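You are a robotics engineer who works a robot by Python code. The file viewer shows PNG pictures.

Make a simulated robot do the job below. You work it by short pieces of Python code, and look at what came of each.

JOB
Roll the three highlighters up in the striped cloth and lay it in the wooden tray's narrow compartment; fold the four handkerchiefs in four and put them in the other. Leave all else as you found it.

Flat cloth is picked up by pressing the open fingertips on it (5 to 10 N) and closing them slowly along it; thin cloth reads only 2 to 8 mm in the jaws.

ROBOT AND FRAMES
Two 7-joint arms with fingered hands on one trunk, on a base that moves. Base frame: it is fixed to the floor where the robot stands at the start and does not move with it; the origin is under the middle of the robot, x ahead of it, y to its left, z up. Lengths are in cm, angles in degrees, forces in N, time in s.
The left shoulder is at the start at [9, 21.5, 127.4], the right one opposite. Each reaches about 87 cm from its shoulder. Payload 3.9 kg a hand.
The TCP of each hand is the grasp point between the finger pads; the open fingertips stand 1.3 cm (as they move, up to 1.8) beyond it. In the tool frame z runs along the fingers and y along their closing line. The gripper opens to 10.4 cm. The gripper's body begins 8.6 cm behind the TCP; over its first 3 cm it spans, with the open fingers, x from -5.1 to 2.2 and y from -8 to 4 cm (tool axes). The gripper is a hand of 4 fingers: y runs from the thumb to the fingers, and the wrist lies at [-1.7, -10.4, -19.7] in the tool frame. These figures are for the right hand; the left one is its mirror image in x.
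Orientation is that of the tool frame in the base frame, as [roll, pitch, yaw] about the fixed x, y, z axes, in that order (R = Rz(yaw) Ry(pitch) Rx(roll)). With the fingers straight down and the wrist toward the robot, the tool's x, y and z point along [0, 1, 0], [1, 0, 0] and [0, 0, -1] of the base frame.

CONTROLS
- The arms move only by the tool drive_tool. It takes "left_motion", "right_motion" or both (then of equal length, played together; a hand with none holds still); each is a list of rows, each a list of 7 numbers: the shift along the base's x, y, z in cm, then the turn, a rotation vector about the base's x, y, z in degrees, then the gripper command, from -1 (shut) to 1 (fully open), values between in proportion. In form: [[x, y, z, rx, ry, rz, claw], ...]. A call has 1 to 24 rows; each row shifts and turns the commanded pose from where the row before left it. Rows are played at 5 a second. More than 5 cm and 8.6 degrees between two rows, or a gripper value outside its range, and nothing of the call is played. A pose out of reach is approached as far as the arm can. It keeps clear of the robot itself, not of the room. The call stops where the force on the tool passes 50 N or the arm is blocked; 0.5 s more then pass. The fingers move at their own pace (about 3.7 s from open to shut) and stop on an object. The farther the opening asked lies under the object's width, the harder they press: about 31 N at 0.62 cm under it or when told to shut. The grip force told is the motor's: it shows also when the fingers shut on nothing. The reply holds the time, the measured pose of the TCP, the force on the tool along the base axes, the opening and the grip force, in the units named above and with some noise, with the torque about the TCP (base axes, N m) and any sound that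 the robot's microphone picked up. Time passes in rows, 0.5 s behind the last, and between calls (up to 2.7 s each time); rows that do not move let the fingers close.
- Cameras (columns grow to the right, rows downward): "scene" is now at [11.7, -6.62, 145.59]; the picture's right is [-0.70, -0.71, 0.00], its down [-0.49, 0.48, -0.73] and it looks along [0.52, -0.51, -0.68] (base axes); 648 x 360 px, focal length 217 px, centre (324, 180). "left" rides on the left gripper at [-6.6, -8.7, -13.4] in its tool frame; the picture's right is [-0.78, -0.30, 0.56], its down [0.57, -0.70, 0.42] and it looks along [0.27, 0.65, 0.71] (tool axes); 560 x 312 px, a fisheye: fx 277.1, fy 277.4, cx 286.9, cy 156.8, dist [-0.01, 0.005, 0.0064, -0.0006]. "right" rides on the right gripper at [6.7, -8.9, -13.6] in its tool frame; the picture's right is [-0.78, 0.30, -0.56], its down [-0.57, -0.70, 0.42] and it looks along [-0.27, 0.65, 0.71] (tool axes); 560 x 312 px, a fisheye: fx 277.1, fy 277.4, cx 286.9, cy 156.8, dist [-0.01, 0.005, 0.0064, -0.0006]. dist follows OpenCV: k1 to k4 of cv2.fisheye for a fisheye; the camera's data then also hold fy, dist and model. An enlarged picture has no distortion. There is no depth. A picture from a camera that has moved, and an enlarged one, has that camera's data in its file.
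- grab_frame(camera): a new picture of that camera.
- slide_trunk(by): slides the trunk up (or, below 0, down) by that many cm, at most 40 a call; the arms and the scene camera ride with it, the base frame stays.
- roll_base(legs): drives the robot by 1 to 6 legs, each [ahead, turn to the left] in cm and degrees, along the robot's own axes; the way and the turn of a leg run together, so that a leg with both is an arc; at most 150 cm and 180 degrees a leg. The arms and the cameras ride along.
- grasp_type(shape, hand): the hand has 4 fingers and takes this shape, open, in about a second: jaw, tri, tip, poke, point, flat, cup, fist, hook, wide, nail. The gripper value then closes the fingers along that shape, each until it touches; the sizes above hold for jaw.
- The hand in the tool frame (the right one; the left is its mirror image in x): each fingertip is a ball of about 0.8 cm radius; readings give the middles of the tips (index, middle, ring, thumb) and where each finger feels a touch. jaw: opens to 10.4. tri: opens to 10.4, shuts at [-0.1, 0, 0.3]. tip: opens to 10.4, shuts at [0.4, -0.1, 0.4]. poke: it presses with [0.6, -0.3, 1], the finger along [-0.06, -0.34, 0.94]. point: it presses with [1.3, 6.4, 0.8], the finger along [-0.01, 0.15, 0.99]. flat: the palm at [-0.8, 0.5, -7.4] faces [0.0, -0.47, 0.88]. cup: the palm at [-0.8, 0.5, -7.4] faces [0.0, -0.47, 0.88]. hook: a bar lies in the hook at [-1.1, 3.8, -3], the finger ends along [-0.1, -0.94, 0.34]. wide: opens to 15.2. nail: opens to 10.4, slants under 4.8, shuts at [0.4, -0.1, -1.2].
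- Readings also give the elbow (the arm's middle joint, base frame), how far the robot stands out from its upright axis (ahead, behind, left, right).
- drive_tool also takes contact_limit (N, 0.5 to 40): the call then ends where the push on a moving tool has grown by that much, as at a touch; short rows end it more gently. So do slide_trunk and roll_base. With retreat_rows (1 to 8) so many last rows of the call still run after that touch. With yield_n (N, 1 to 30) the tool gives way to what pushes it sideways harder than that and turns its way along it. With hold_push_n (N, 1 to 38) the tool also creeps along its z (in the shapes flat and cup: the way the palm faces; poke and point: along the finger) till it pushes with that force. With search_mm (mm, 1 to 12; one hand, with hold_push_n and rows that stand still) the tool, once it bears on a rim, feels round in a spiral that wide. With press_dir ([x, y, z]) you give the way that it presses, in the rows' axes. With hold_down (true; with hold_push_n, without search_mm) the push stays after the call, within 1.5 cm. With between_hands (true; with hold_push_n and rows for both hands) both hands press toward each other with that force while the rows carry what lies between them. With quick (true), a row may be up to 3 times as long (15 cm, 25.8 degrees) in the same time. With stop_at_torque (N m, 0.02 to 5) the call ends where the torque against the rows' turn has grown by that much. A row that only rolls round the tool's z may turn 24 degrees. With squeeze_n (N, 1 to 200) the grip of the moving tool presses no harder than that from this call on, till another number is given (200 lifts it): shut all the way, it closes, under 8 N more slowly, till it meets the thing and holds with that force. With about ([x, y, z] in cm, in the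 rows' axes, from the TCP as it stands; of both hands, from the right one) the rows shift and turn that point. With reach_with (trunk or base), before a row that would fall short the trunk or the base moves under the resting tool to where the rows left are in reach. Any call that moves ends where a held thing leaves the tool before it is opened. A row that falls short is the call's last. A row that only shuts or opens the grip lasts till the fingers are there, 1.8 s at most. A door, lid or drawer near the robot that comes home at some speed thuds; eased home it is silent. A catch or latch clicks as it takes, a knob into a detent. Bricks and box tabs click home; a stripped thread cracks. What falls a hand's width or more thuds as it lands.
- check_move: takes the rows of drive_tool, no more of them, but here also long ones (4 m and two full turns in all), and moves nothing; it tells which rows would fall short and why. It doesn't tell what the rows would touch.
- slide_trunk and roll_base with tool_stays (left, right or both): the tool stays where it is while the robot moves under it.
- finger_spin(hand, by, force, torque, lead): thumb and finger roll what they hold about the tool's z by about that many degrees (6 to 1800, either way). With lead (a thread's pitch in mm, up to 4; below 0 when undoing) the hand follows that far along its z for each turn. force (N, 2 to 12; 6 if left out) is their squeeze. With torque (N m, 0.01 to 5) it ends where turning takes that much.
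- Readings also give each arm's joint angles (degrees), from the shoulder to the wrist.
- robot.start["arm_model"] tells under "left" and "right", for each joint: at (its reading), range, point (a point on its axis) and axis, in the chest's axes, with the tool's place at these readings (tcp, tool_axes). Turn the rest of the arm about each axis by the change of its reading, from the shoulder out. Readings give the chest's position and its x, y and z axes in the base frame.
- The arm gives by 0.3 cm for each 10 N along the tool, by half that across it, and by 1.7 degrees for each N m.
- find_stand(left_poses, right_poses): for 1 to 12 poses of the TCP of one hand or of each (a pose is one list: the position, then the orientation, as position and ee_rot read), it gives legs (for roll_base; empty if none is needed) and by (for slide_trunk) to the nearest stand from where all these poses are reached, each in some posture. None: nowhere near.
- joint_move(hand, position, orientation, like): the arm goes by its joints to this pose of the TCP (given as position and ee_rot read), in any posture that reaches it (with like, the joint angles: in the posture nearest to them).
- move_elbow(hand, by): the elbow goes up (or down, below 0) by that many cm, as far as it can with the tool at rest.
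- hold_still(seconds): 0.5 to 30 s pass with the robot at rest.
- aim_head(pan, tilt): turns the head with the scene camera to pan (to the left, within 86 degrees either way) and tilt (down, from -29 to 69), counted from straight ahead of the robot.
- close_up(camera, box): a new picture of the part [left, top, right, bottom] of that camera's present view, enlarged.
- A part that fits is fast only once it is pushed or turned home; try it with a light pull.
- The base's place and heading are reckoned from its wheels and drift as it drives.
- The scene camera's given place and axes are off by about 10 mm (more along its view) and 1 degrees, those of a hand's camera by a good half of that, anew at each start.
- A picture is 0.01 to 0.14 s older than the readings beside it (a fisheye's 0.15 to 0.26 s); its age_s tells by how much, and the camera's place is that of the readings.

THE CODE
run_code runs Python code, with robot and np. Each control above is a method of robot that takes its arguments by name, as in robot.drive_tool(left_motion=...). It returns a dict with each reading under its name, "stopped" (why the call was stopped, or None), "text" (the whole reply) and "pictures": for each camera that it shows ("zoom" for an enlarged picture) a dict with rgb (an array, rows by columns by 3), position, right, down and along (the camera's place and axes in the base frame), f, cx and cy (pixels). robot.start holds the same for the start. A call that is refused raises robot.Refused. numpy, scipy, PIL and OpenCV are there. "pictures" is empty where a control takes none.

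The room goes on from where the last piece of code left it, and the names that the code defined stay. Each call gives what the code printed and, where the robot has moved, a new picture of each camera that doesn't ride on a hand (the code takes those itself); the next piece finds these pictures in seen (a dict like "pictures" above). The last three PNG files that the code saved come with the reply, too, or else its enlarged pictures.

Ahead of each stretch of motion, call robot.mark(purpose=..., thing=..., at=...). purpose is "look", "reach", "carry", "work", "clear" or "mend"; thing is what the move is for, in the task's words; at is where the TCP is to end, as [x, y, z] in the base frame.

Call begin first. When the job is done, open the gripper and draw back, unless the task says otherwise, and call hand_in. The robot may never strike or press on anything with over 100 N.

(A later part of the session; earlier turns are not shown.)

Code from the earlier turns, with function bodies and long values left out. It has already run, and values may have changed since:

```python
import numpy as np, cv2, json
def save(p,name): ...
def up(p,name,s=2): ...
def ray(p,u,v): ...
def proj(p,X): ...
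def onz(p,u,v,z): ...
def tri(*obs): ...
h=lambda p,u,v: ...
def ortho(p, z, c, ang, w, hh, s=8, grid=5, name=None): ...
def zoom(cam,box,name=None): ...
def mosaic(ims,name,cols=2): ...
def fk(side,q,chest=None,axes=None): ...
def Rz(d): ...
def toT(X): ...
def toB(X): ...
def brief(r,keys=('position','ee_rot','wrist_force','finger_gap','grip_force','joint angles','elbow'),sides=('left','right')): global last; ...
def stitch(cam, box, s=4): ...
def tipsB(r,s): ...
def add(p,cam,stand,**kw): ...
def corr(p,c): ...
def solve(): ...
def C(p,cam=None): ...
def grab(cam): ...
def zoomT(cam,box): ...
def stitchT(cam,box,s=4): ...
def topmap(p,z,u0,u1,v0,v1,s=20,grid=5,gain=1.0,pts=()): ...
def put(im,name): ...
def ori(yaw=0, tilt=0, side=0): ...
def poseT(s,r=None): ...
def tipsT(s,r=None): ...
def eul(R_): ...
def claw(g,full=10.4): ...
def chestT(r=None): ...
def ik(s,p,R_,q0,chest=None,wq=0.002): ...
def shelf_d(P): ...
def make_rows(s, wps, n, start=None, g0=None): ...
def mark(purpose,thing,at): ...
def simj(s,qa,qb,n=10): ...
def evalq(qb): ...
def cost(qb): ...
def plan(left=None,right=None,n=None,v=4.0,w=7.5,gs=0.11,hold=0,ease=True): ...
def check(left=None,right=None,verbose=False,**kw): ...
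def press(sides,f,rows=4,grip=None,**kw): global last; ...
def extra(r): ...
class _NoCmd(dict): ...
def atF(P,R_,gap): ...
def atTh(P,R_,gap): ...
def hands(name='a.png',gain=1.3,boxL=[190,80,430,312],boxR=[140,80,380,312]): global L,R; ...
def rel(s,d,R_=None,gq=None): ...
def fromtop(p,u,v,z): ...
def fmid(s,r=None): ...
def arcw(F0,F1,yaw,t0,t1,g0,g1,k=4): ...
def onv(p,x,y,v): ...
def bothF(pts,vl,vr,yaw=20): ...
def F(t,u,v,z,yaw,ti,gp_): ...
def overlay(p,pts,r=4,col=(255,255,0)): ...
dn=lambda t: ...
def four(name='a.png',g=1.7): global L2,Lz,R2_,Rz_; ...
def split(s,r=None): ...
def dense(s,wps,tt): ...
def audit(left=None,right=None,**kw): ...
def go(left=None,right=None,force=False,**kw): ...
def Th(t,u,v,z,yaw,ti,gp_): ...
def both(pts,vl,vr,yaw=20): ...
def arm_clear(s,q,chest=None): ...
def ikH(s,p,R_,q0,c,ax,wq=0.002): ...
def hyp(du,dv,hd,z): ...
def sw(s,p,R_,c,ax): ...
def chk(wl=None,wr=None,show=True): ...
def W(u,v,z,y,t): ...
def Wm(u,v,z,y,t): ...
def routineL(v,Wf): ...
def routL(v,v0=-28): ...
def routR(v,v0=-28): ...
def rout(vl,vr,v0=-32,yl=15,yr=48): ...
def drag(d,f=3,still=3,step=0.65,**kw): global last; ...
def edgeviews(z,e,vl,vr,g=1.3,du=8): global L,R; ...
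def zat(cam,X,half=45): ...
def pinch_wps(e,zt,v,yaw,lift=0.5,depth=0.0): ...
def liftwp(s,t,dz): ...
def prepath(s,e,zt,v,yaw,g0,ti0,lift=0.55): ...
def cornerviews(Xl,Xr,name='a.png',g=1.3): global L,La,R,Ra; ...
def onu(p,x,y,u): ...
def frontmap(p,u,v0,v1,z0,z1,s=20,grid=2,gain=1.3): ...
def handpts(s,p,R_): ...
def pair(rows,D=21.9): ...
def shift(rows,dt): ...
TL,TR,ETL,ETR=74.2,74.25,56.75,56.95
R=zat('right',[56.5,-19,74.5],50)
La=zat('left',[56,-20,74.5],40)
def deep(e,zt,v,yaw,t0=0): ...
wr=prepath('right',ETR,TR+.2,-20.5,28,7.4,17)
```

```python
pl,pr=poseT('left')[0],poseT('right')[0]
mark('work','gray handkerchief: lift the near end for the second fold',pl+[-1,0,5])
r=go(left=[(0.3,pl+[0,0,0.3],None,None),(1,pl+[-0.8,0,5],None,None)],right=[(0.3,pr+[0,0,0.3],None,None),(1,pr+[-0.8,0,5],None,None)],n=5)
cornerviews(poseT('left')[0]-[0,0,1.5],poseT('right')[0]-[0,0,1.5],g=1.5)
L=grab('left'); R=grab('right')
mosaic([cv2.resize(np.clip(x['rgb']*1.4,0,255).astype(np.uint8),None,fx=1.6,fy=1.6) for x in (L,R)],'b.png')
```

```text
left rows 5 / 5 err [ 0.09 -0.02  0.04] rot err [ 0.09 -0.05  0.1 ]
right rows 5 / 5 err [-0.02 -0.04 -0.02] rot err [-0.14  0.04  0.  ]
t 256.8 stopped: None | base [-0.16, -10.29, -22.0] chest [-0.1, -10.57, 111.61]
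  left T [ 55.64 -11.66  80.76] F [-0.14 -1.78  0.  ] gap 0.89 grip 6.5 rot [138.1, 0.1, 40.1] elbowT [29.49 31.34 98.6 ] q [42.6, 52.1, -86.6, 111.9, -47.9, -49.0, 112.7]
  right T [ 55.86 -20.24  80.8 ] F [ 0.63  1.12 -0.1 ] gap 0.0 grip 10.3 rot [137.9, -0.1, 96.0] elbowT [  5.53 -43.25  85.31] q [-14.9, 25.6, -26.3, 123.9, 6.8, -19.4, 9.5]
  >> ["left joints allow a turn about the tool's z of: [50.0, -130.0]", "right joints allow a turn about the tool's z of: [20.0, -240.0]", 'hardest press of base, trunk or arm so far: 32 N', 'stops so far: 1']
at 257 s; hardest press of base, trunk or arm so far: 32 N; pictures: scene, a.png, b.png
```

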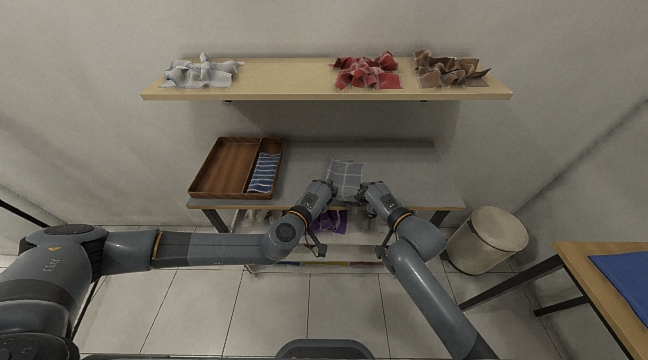

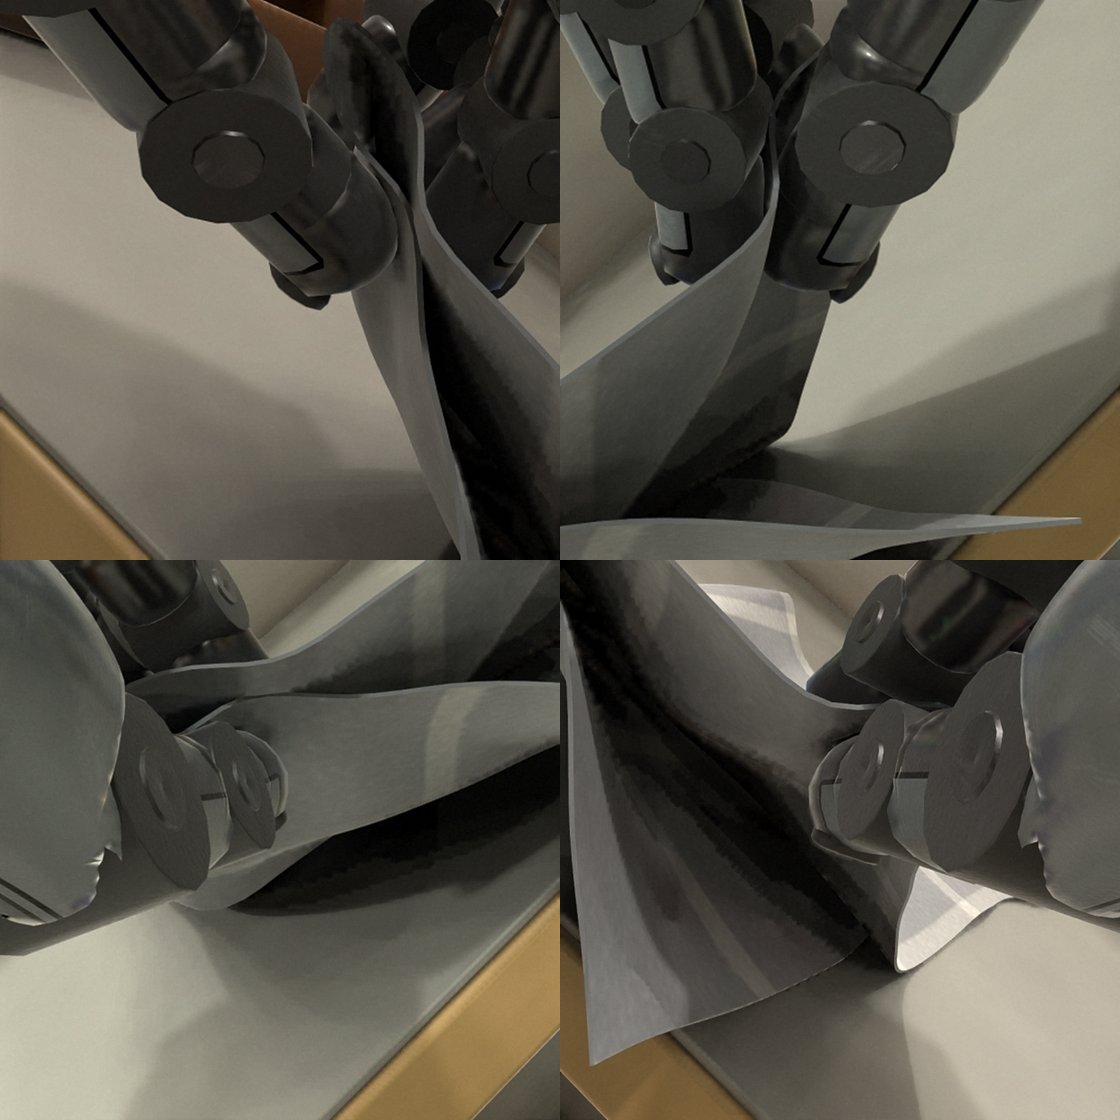

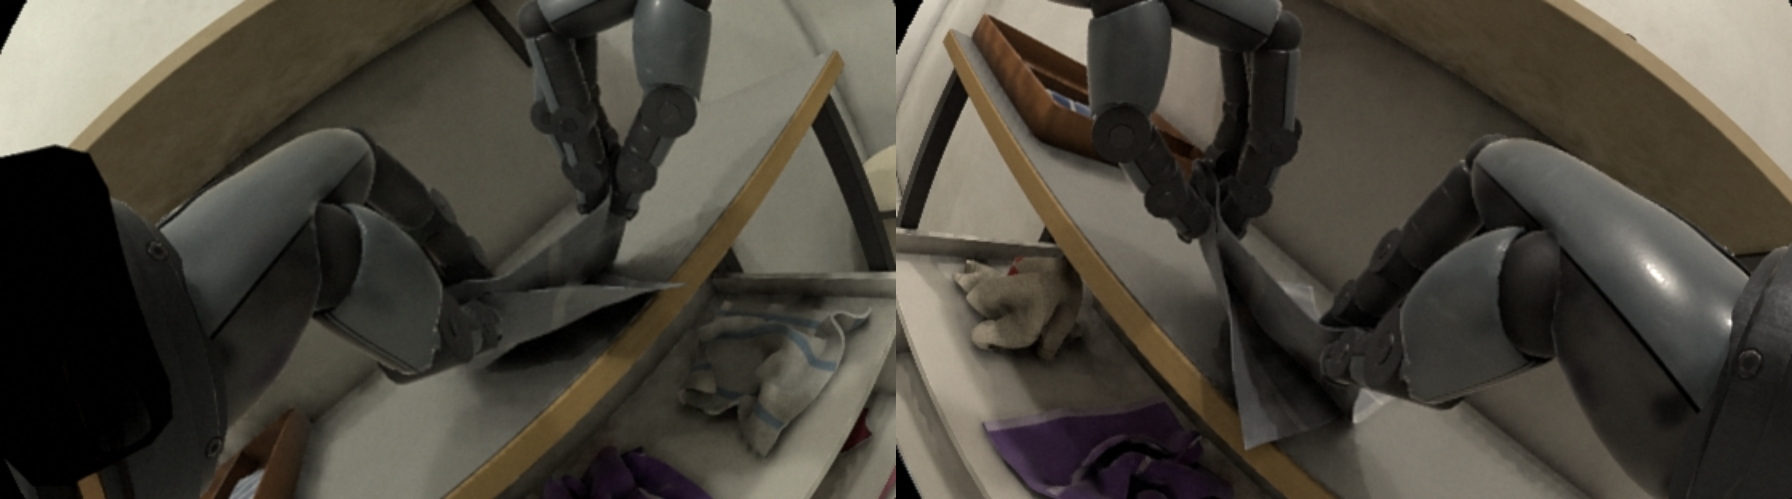

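```python
print('bottom corner',tri((L,683/1.6,285/1.6),(R,(1246-896)/1.6,447/1.6)))
pl,pr=poseT('left')[0],poseT('right')[0]
mark('mend','gray handkerchief: lower the near end to pinch both layers',[55.8,-20.3,76.6])
r=go(left=[(1,[55.9,-11.7,75.9],None,None)],right=[(1,[56.0,-20.2,76.8],ori(28,36),None)],n=4)
Ra=zat('right',[55.5,-12,75],60); La=zat('left',[55.5,-20.5,75],45); R=zat('right',[55.5,-19,75],60)
S=stitchT('scene',[320,175,370,215],6)
mosaic([np.clip(x['rgb']*1.5,0,255).astype(np.uint8) for x in (Ra,La,R)]+[topmap(S,74.5,52,66,-25,-8,s=33,grid=1,gain=1.6)],'a.png')
```

```text
bottom corner (array([ 53.56, -19.73,  75.44]), [0.1, 0.1])
left rows 4 / 4 err [-0.08 -0.03 -0.07] rot err [-0.09  0.05  0.  ]
right rows 4 / 4 err [-0.03 -0.   -0.07] rot err [ 0.   -0.    0.01]
t 258.1 stopped: None | base [-0.16, -10.29, -22.0] chest [-0.11, -10.56, 111.67]
  left T [ 55.82 -11.73  75.83] F [-0.42 -0.82  0.7 ] gap 0.89 grip 7.0 rot [138.1, 0.2, 40.1] elbowT [29.17 30.05 96.6 ] q [40.2, 47.9, -88.2, 102.8, -55.6, -47.4, 119.8]
  right T [ 55.97 -20.2   76.73] F [ 0.76  0.52 -0.1 ] gap 0.0 grip 14.7 rot [144.0, 0.0, 96.0] elbowT [  6.42 -43.15  85.08] q [-13.2, 25.2, -27.7, 119.6, 6.8, -22.8, 9.5]
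  >> ["left joints allow a turn about the tool's z of: [140.0, -130.0]", "right joints allow a turn about the tool's z of: [20.0, -250.0]", 'hardest press of base, trunk or arm so far: 32 N', 'stops so far: 1']
at 258 s; hardest press of base, trunk or arm so far: 32 N; pictures: scene, a.png
```

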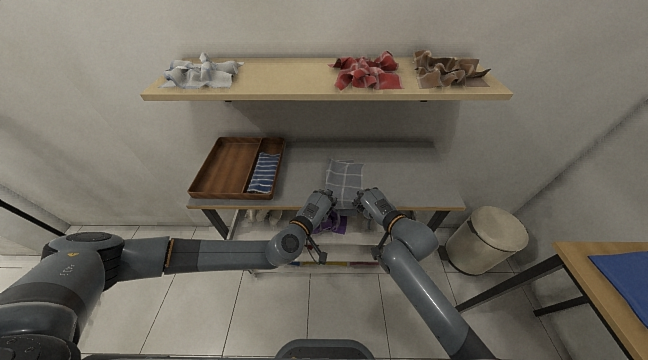

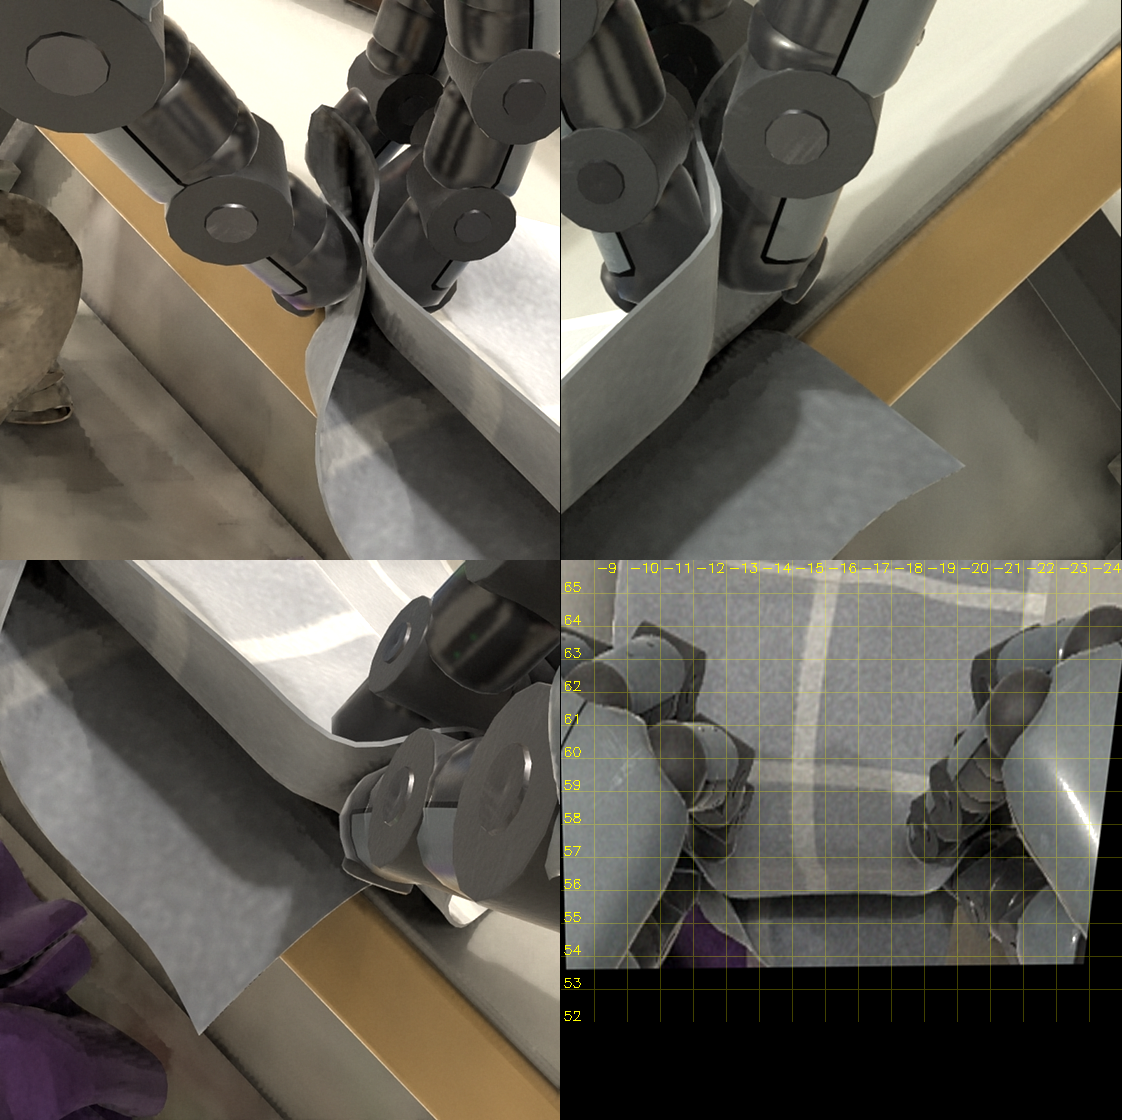

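```python
wr=[(1,[56.0,-18.6,76.6],ori(35,36),None),(2.2,[55.6,-18.7,76.7],ori(36,34),claw(2.2)),Th(3.2,51.0,-20.8,75.0,36,38,3.4),Th(4,50.6,-21.0,72.6,36,44,3.6)]
check(left=[(4,poseT('left')[0],None,None)],right=wr)
mark('mend','gray handkerchief: regrip both layers',wr[-1][1])
r=go(right=wr,gs=0.1,v=1.5)
print(tipsT('right'))
La=zat('left',[54.5,-19,74.5],50); R=zat('right',[54.5,-17,74.5],60)
S=stitchT('scene',[320,180,370,225],6)
mosaic([np.clip(x['rgb']*1.5,0,255).astype(np.uint8) for x in (La,R)]+[topmap(S,74.2,50,64,-25,-8,s=33,grid=1,gain=1.6)],'a.png')
```

```text
rows 9
every row is in reach
left shelf clearance arm 32.1 hand 23.3; lowest body z 76.0; ikerr 0.00 q [ 40.  48. -88. 103. -55. -47. 120.] elbow [29.18 30.   96.57] wrist [38.15 -0.44 83.47]
right shelf clearance arm 27.6 hand 21.3; lowest body z 74.6; ikerr 0.00 q [-17.  36. -32. 118.  15.  -2.   5.] elbow [  4.53 -47.81  88.  ] wrist [ 35.85 -33.8   81.53]
hand-hand clearance 2.0
right rows 11 / 11 err [ 0.01 -0.    0.07] rot err [-0.26  0.18 -0.09]
t 260.9 stopped: None | base [-0.16, -10.3, -22.0] chest [-0.11, -10.55, 111.67]
  right T [ 51.99 -20.    74.71] F [ 0.39 -0.17  0.  ] gap 3.55 grip 0.0 rot [136.3, 0.1, 103.9] elbowT [  4.55 -47.77  87.98] q [-17.2, 36.2, -31.8, 118.1, 15.2, -2.4, 4.9]
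  >> ["right joints allow a turn about the tool's z of: [30.0, -300.0]", 'hardest press of base, trunk or arm so far: 32 N', 'stops so far: 1']
[[ 53.15 -18.01  76.17]
 [ 54.33 -19.71  76.13]
 [ 55.29 -21.53  76.46]
 [ 50.63 -21.02  72.73]]
at 261 s; hardest press of base, trunk or arm so far: 32 N; pictures: scene, a.png
```

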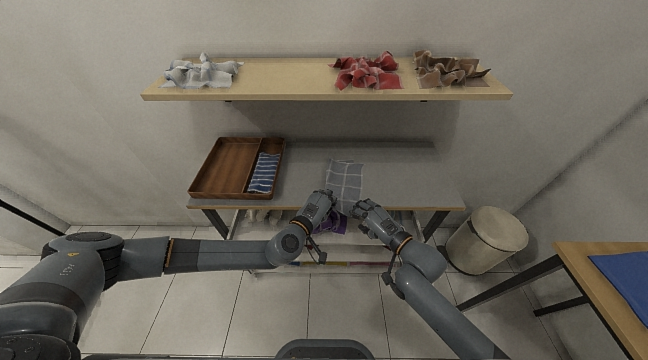

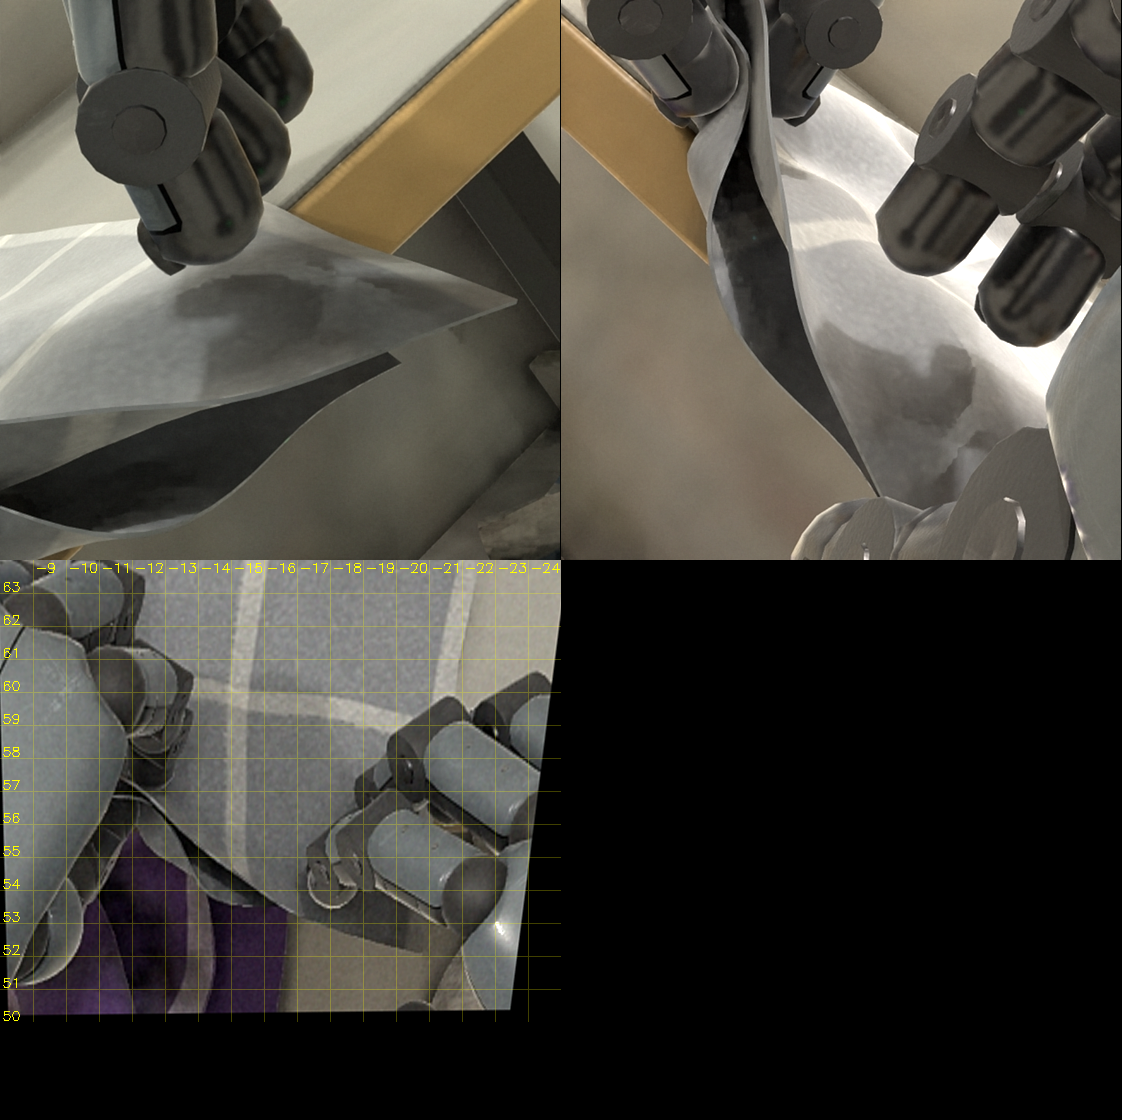

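```python
x,y=proj(S,np.array([52.1,-20.8,74.2]))
print('top tip',tri((La,516,301),(S,x,y)))
for v in (-19,-19.6,-20.2): print('bottom tip',onv(La,400,363,v))
for v in (-15,-16,-17): print('bottom hem low',onv(La,205,510,v))
o,d=ray(La,400,363); print(o,d)
print(proj(R,tipsT('right')[3]), La['position'], R['position'])
```

```text
top tip (array([ 53.09, -21.21,  72.38]), [0.14, 0.14])
bottom tip [ 52.66 -19.    73.03]
bottom tip [ 53.53 -19.6   72.59]
bottom tip [ 54.41 -20.2   72.16]
bottom hem low [ 51.59 -15.    73.9 ]
bottom hem low [ 53.82 -16.    72.85]
bottom hem low [ 56.06 -17.    71.81]
[37.91 -8.88 80.33] [ 0.76 -0.52 -0.38]
[315.82 567.63] [37.91 -8.88 80.33] [ 35.75 -23.74  78.47]
at 261 s; hardest press of base, trunk or arm so far: 32 N; pictures: none, as the robot has not moved
```

```python
wr=[Th(.7,51.0,-20.4,70.9,36,47,4.6),Th(1.8,54.7,-18.6,70.9,36,50,4.6),Th(2.8,54.7,-18.6,72.6,36,47,2.2),Th(3.8,54.3,-18.6,74.1,36,42,0)]
check(left=[(3.8,poseT('left')[0],None,None)],right=wr)
mark('mend','gray handkerchief: regrip both layers',wr[-1][1])
r=go(right=wr,gs=0.09,v=1.2,hold=2,squeeze_n=15)
print(tipsT('right'))
cornerviews(poseT('left')[0]-[0,0,.5],poseT('right')[0]-[0,0,.5],g=1.5)
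```

```text
rows 12
every row is in reach
left shelf clearance arm 32.0 hand 23.3; lowest body z 76.1; ikerr 0.00 q [ 40.  48. -88. 103. -55. -47. 120.] elbow [29.18 30.03 96.6 ] wrist [38.19 -0.39 83.5 ]
right shelf clearance arm 32.1 hand 24.3; lowest body z 72.2; ikerr 0.00 q [-12.  33. -33. 115.  15.  -8.   5.] elbow [  7.26 -46.51  86.69] wrist [ 38.73 -31.99  82.5 ]
hand-hand clearance 0.6
right rows 19 / 19 err [ 0.04  0.01 -0.02] rot err [ 0.4  -0.21 -0.1 ]
t 265.3 stopped: None | base [-0.16, -10.29, -22.0] chest [-0.11, -10.56, 111.67]
  right T [ 54.7  -18.33  74.86] F [1.13 0.67 0.5 ] gap 0.41 grip 15.7 rot [137.6, -0.2, 103.9] elbowT [  7.24 -46.49  86.71] q [-11.6, 33.1, -32.7, 115.1, 15.2, -7.1, 5.6]
  >> ['left_mean force: [-0.69, -0.53, 0.25]', 'right_mean force: [1.26, 0.04, 0.3]', "right joints allow a turn about the tool's z of: [30.0, -230.0]", 'hardest press of base, trunk or arm so far: 32 N', 'stops so far: 1']
[[ 54.93 -17.18  75.25]
 [ 56.09 -18.67  75.2 ]
 [ 56.74 -20.54  75.1 ]
 [ 54.37 -18.44  74.27]]
at 265 s; hardest press of base, trunk or arm so far: 32 N; pictures: scene, a.png
```

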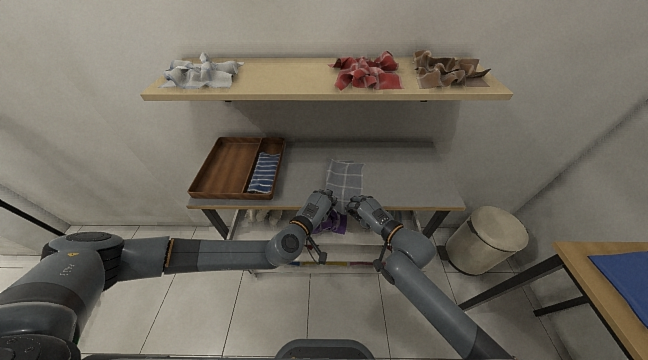

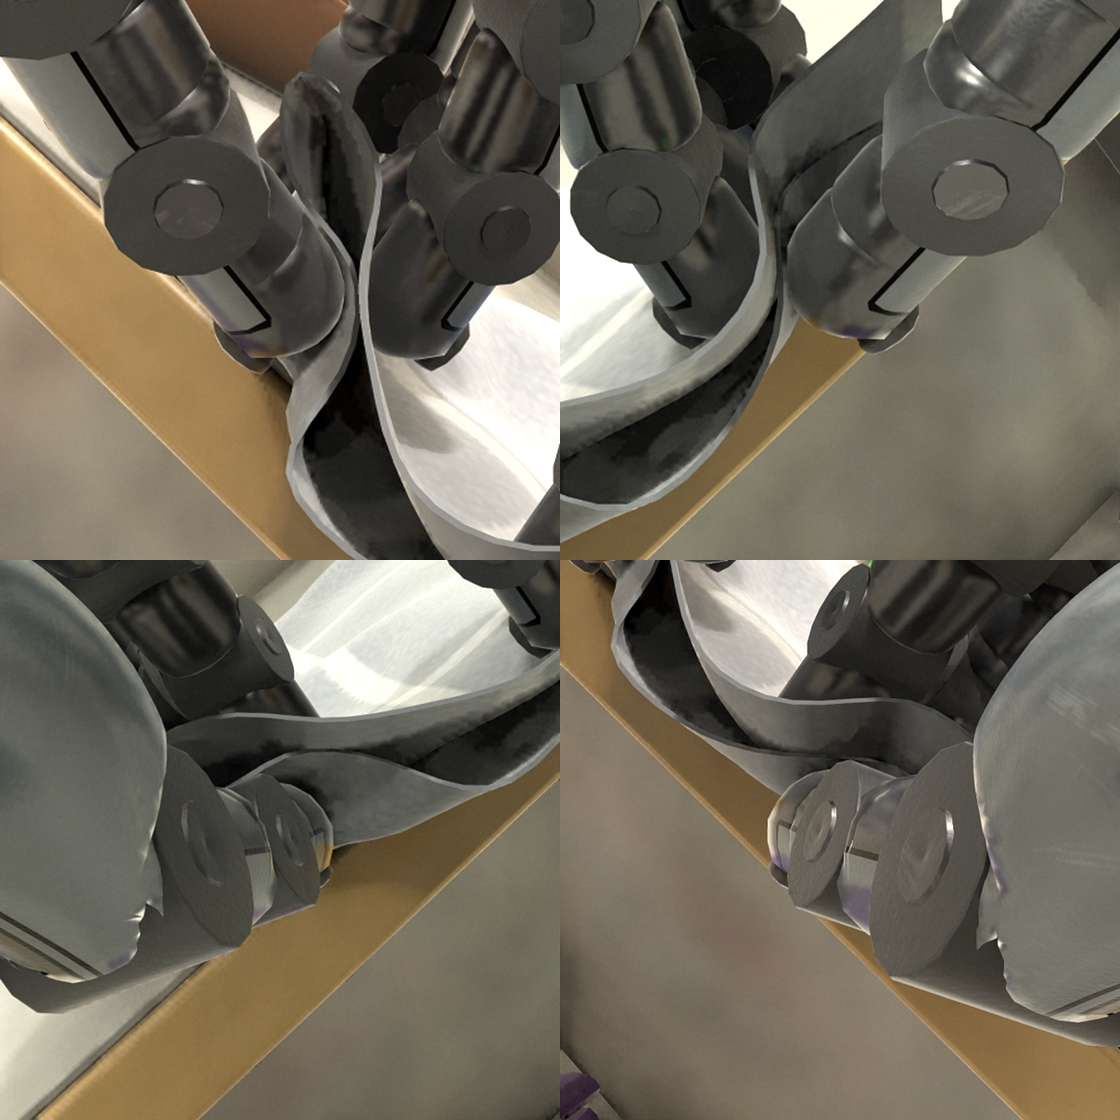

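```python
def pair2(rows,D=8.0,du=0.0,dz=0.0):
    wl=[];wr=[]
    for t,u,v,z,yl,yr,ti in rows:
        wl.append((t,[u,v,z],ori(yl,ti),None)); wr.append((t,[u+du,v-D,z+dz],ori(yr,ti),None))
    return wl,wr
C1=[(.5,56,-11.3,80,-28,32,42),(1.8,57.5,-8,95,-25,34,44),(2.4,58,2,101,-22,37,46),(3.6,59.5,27,102,-18,41,48),(4.1,62.5,30.7,100.5,-18,41,52),(4.7,65.5,30.7,94,-18,41,55)]
wl,wr=pair2(C1); chk(wl,wr); check(left=wl,right=wr)
# after driving d ahead the same poses relative to the robot:
for d in (11,13,15):
    C2=[(6,86-d,30.7,91,-18,41,48),(7,85-d,30.7,86,-18,41,42),(8,81-d,30.7,83,-20,39,35),(9,76-d,30.7,77.6,-22,37,27)]
    wl,wr=pair2(C1+C2); print(d,end=' '); chk(wl,wr)
```

```text
every row is in reach
rows 19
every row is in reach
left shelf clearance arm 20.8 hand 3.6; lowest body z 76.1; ikerr 6.80 q [ -3.  88. -19. 100. -90. -22. 171.] elbow [ 12.95  41.4  109.47] wrist [43.73 32.4  97.49]
right shelf clearance arm 14.6 hand 2.0; lowest body z 75.0; ikerr 0.00 q [ 37. -22. -33.  55. -73.  -9.  78.] elbow [ 26.93 -17.9   91.4 ] wrist [49.93  6.94 96.73]
hand-hand clearance 2.1
11 right hand would fall short: row 7, 8 (row 7: joint 7 at its end (1 is at the shoulder); short by 0.7 cm and 0.0 degrees; another posture of the arm reaches the last pose; with reach_with the robot looks for a place from which the rows are in reach)
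13 every row is in reach
15 every row is in reach
at 265 s; hardest press of base, trunk or arm so far: 32 N; pictures: scene
```

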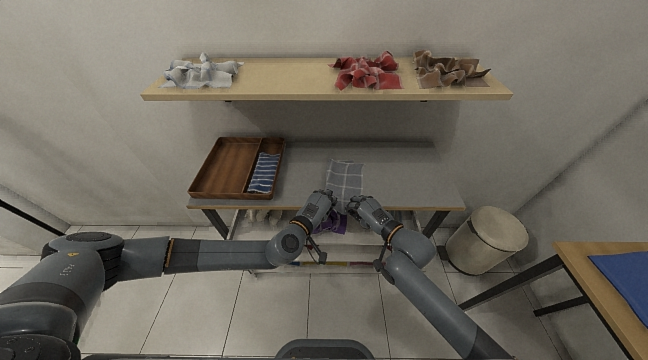

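```python
wl,wr=pair2(C1[:4])
mark('carry','gray handkerchief to the wide compartment',wl[-1][1])
r=go(left=wl,right=wr,v=3.4)
S=stitchT('scene',[140,80,300,220],5); put(np.clip(S['rgb']*1.3,0,255).astype(np.uint8),'b.png')
L=grab('left'); R=grab('right')
mosaic([cv2.resize(np.clip(x['rgb']*1.4,0,255).astype(np.uint8),None,fx=1.6,fy=1.6) for x in (L,R)],'a.png')
```

```text
left rows 19 / 19 err [0.03 0.01 0.04] rot err [ 0.1  -0.03  0.01]
right rows 19 / 19 err [-0.02  0.   -0.04] rot err [-0.06  0.22  0.41]
t 270.5 stopped: None | base [-0.16, -10.29, -22.0] chest [-0.1, -10.57, 111.64]
  left T [ 59.53  27.01 102.04] F [-0.65 -1.34  0.3 ] gap 0.3 grip 6.6 rot [132.0, -0.1, 50.0] elbowT [  5.41  40.25 104.61] q [-26.6, 73.1, 15.3, 114.6, -26.2, 6.7, 98.7]
  right T [ 59.48  19.   101.96] F [ 0.52  0.86 -0.4 ] gap 0.33 grip 15.2 rot [132.2, -0.1, 109.4] elbowT [ 36.32 -28.23  96.22] q [55.7, 6.0, -62.1, 90.9, -16.5, -45.6, 67.2]
  >> ["left joints allow a turn about the tool's z of: [310.0, -150.0]", "right joints allow a turn about the tool's z of: [30.0, -120.0]", 'hardest press of base, trunk or arm so far: 32 N', 'stops so far: 1']
at 271 s; hardest press of base, trunk or arm so far: 32 N; pictures: scene, b.png, a.png
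```

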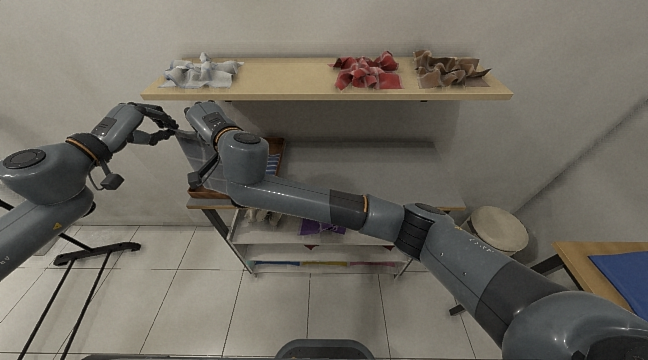

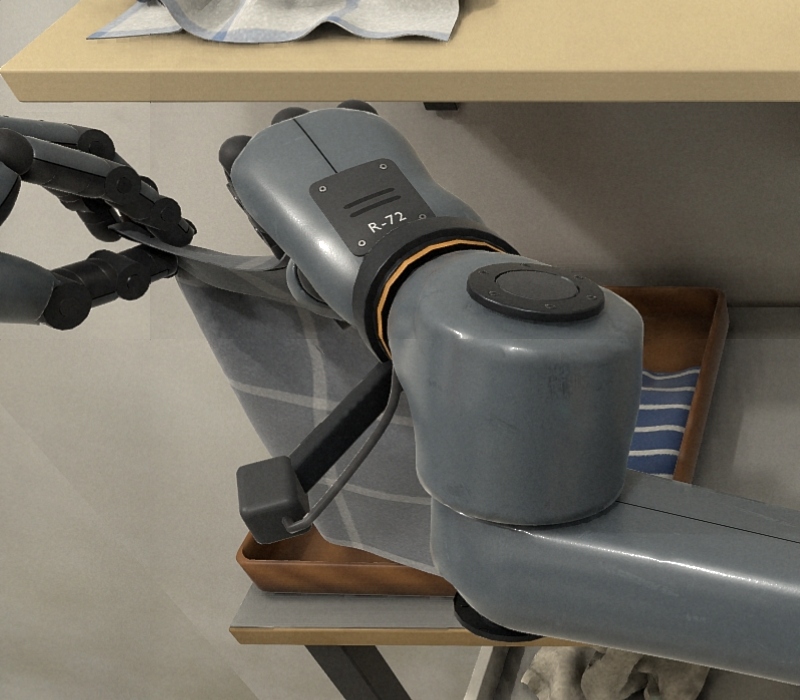

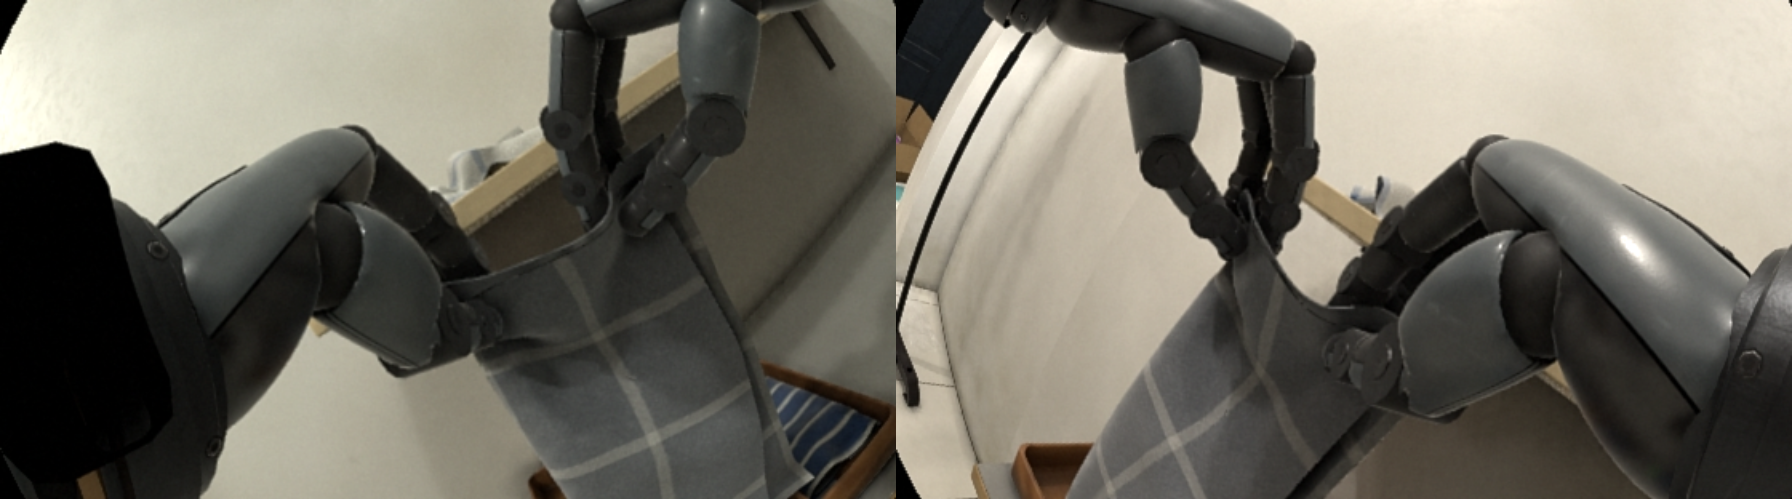

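```python
mosaic([frontmap(x,60.3,10,36,74,106,s=20,gain=1.6) for x in (S,L,R)],'a.png',cols=3)
C1b=[(.5,62.5,30.7,100.5,-18,41,52),(1.1,65.5,30.7,94,-18,41,55)]
d=13;C2=[(6,86-d,30.7,91,-18,41,48),(7,85-d,30.7,86,-18,41,42),(8,81-d,30.7,83,-20,39,35),(9,76-d,30.7,77.6,-22,37,27)]
wl,wr=pair2(C1b+C2); chk(wl,wr)
```

```text
every row is in reach
at 271 s; hardest press of base, trunk or arm so far: 32 N; pictures: scene, a.png
```

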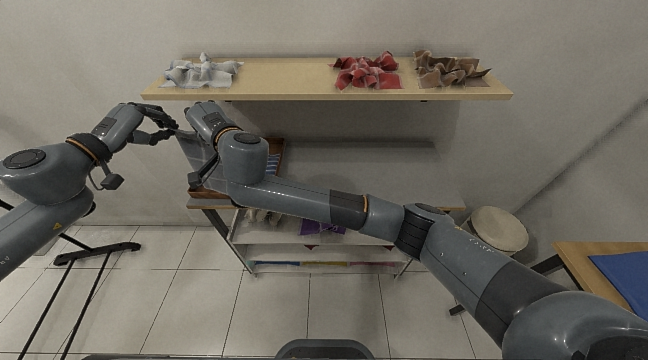

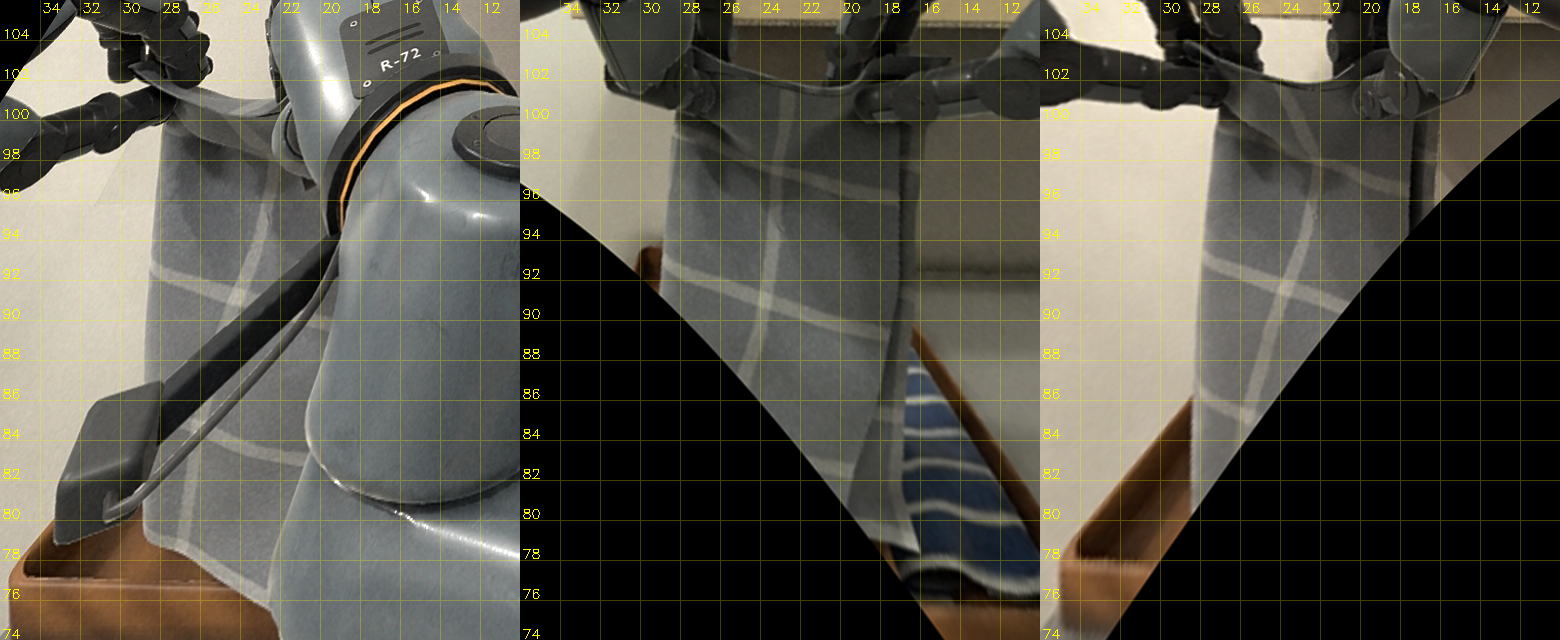

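```python
C1b=[(.5,56,29.3,100.5,-18,41,46),(1.1,55.5,30.6,94,-18,41,44),(1.8,59.5,30.6,88.5,-18,41,42),(2.5,66,30.6,86.5,-18,41,42)]
wl,wr=pair2(C1b+C2); chk(wl,wr)
wl,wr=pair2(C1b)
mark('carry','gray handkerchief into the wide compartment',wl[-1][1])
r=go(left=wl,right=wr,v=2.6)
S=stitchT('scene',[140,110,300,230],5); put(np.clip(S['rgb']*1.3,0,255).astype(np.uint8),'b.png')
L=grab('left'); R=grab('right')
mosaic([cv2.resize(np.clip(x['rgb']*1.4,0,255).astype(np.uint8),None,fx=1.6,fy=1.6) for x in (L,R)],'a.png')
```

```text
every row is in reach
left rows 11 / 11 err [-0.04  0.02 -0.06] rot err [-0.16 -0.16  0.01]
right rows 11 / 11 err [0.04 0.02 0.06] rot err [ 0.   -0.   -0.19]
t 273.6 stopped: None | base [-0.16, -10.29, -22.0] chest [-0.1, -10.52, 111.68]
  left T [65.96 30.62 86.44] F [-0.37 -1.23  0.  ] gap 0.11 grip 7.0 rot [137.8, 0.1, 50.0] elbowT [12.16 37.16 96.41] q [-3.5, 59.3, -8.8, 88.5, -29.3, 15.7, 85.2]
  right T [66.04 22.62 86.56] F [ 0.33  0.24 -0.9 ] gap 0.33 grip 14.9 rot [138.0, 0.0, 108.8] elbowT [ 36.9  -23.26  99.11] q [65.1, -1.6, -79.4, 52.4, -31.6, -27.2, 104.6]
  >> ["left joints allow a turn about the tool's z of: [290.0, -180.0]", "right joints allow a turn about the tool's z of: [30.0, -70.0]", 'hardest press of base, trunk or arm so far: 32 N', 'stops so far: 1']
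at 274 s; hardest press of base, trunk or arm so far: 32 N; pictures: scene, b.png, a.png
```

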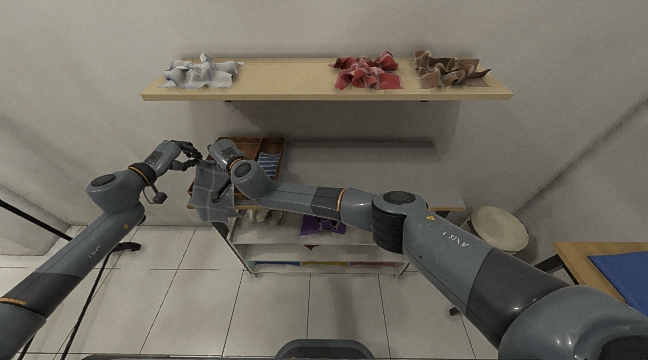

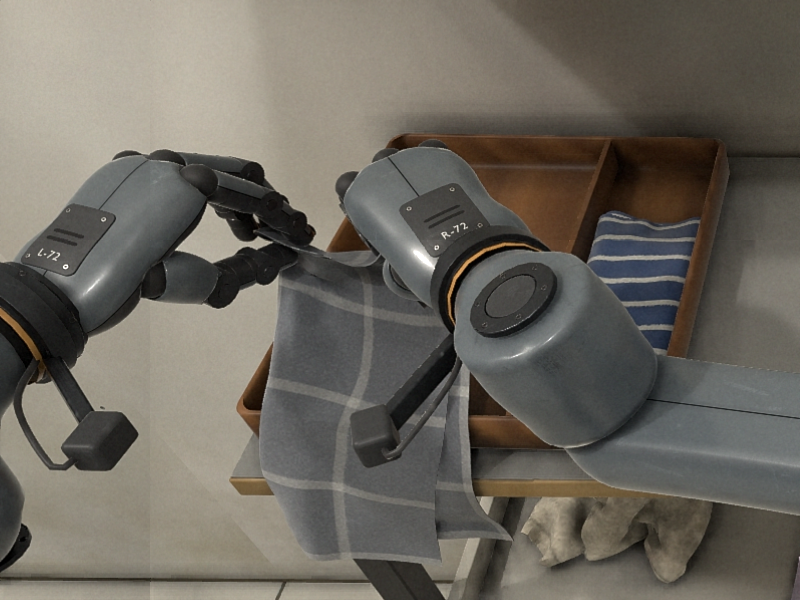

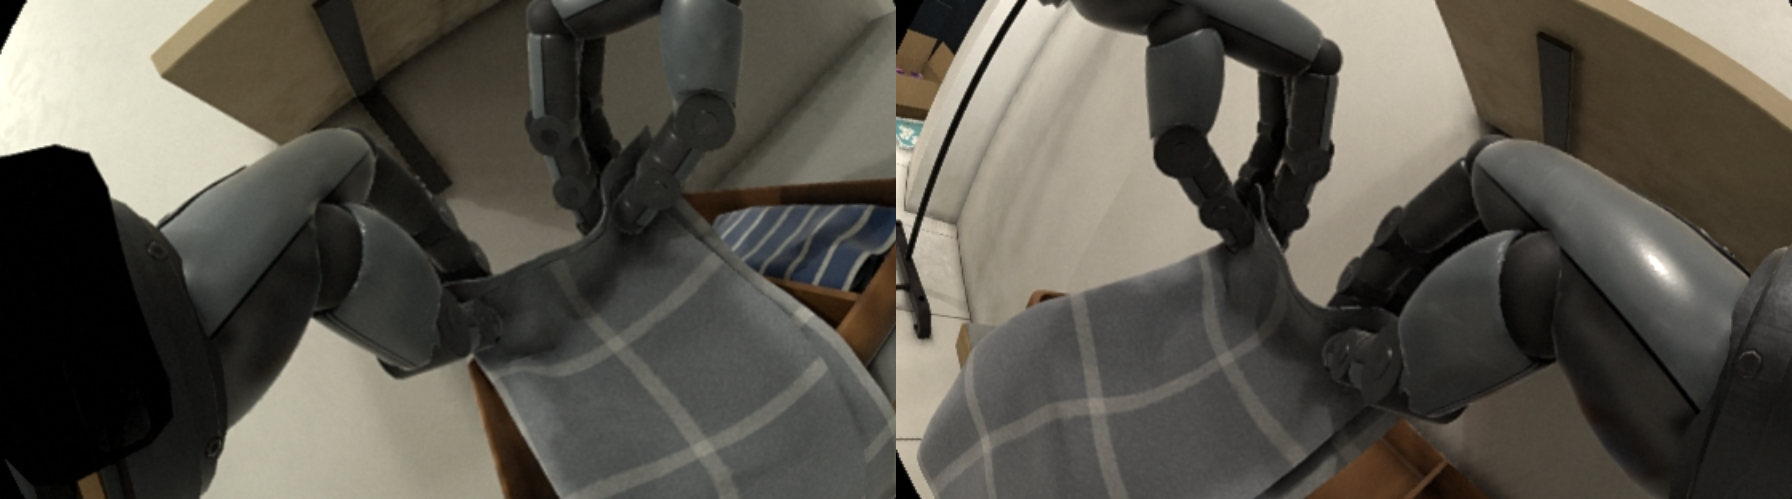

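```python
B1=[(.6,60.5,30.6,94,-18,41,44),(1.2,56,28,101.5,-18,41,46),(2.2,54.5,8,98,-22,38,44),(2.9,54.5,-4,90,-24,36,42),(3.5,59,-6,83,-24,36,42),(4.3,68,-6,79,-24,36,40),(4.9,75,-6,77.6,-24,36,36)]
wl,wr=pair2(B1); chk(wl,wr); check(left=wl,right=wr,v=3.8)
mark('mend','gray handkerchief: lay it on the table to even the layers',wl[-1][1])
r=go(left=wl,right=wr,v=3.8)
S=stitchT('scene',[270,135,390,230],6); put(np.clip(S['rgb']*1.3,0,255).astype(np.uint8),'b.png')
put(topmap(S,74.5,50,82,-22,2,s=28,grid=2,gain=1.6),'a.png')
```

```text
every row is in reach
rows 22
every row is in reach
left shelf clearance arm 15.3 hand 7.5; lowest body z 78.6; ikerr 0.00 q [ 37.  33. -57.  74. -34. -17.  90.] elbow [30.32 24.27 92.85] wrist [57.41  3.68 87.36]
right shelf clearance arm 14.4 hand 6.4; lowest body z 78.6; ikerr 0.00 q [ 35.  32. -45.  65. -62.   7. 108.] elbow [ 30.02 -43.4   92.28] wrist [ 59.8  -27.11  87.37]
hand-hand clearance 3.1
left rows 22 / 22 err [ 0.03 -0.01  0.08] rot err [-0.09  0.04 -0.29]
right rows 22 / 22 err [-0.12 -0.02 -0.01] rot err [-0.06  0.08  0.11]
t 279.2 stopped: None | base [-0.16, -10.29, -22.0] chest [-0.13, -10.56, 111.67]
  left T [75.03 -6.01 77.68] F [-1.   -0.73  0.  ] gap 0.0 grip 6.4 rot [144.0, 0.1, 43.7] elbowT [30.81 24.63 93.6 ] q [38.3, 34.7, -59.3, 73.7, -35.6, -17.1, 94.9]
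  right T [ 74.88 -14.02  77.59] F [ 0.07  0.35 -0.6 ] gap 0.3 grip 15.1 rot [144.1, 0.0, 104.1] elbowT [ 29.75 -43.19  91.89] q [33.9, 30.8, -43.0, 64.9, -66.8, 8.7, 111.5]
  >> ["left joints allow a turn about the tool's z of: [140.0, -170.0]", "right joints allow a turn about the tool's z of: [180.0, -90.0]", 'hardest press of base, trunk or arm so far: 32 N', 'stops so far: 1']
at 280 s; hardest press of base, trunk or arm so far: 32 N; pictures: scene, b.png, a.png
```

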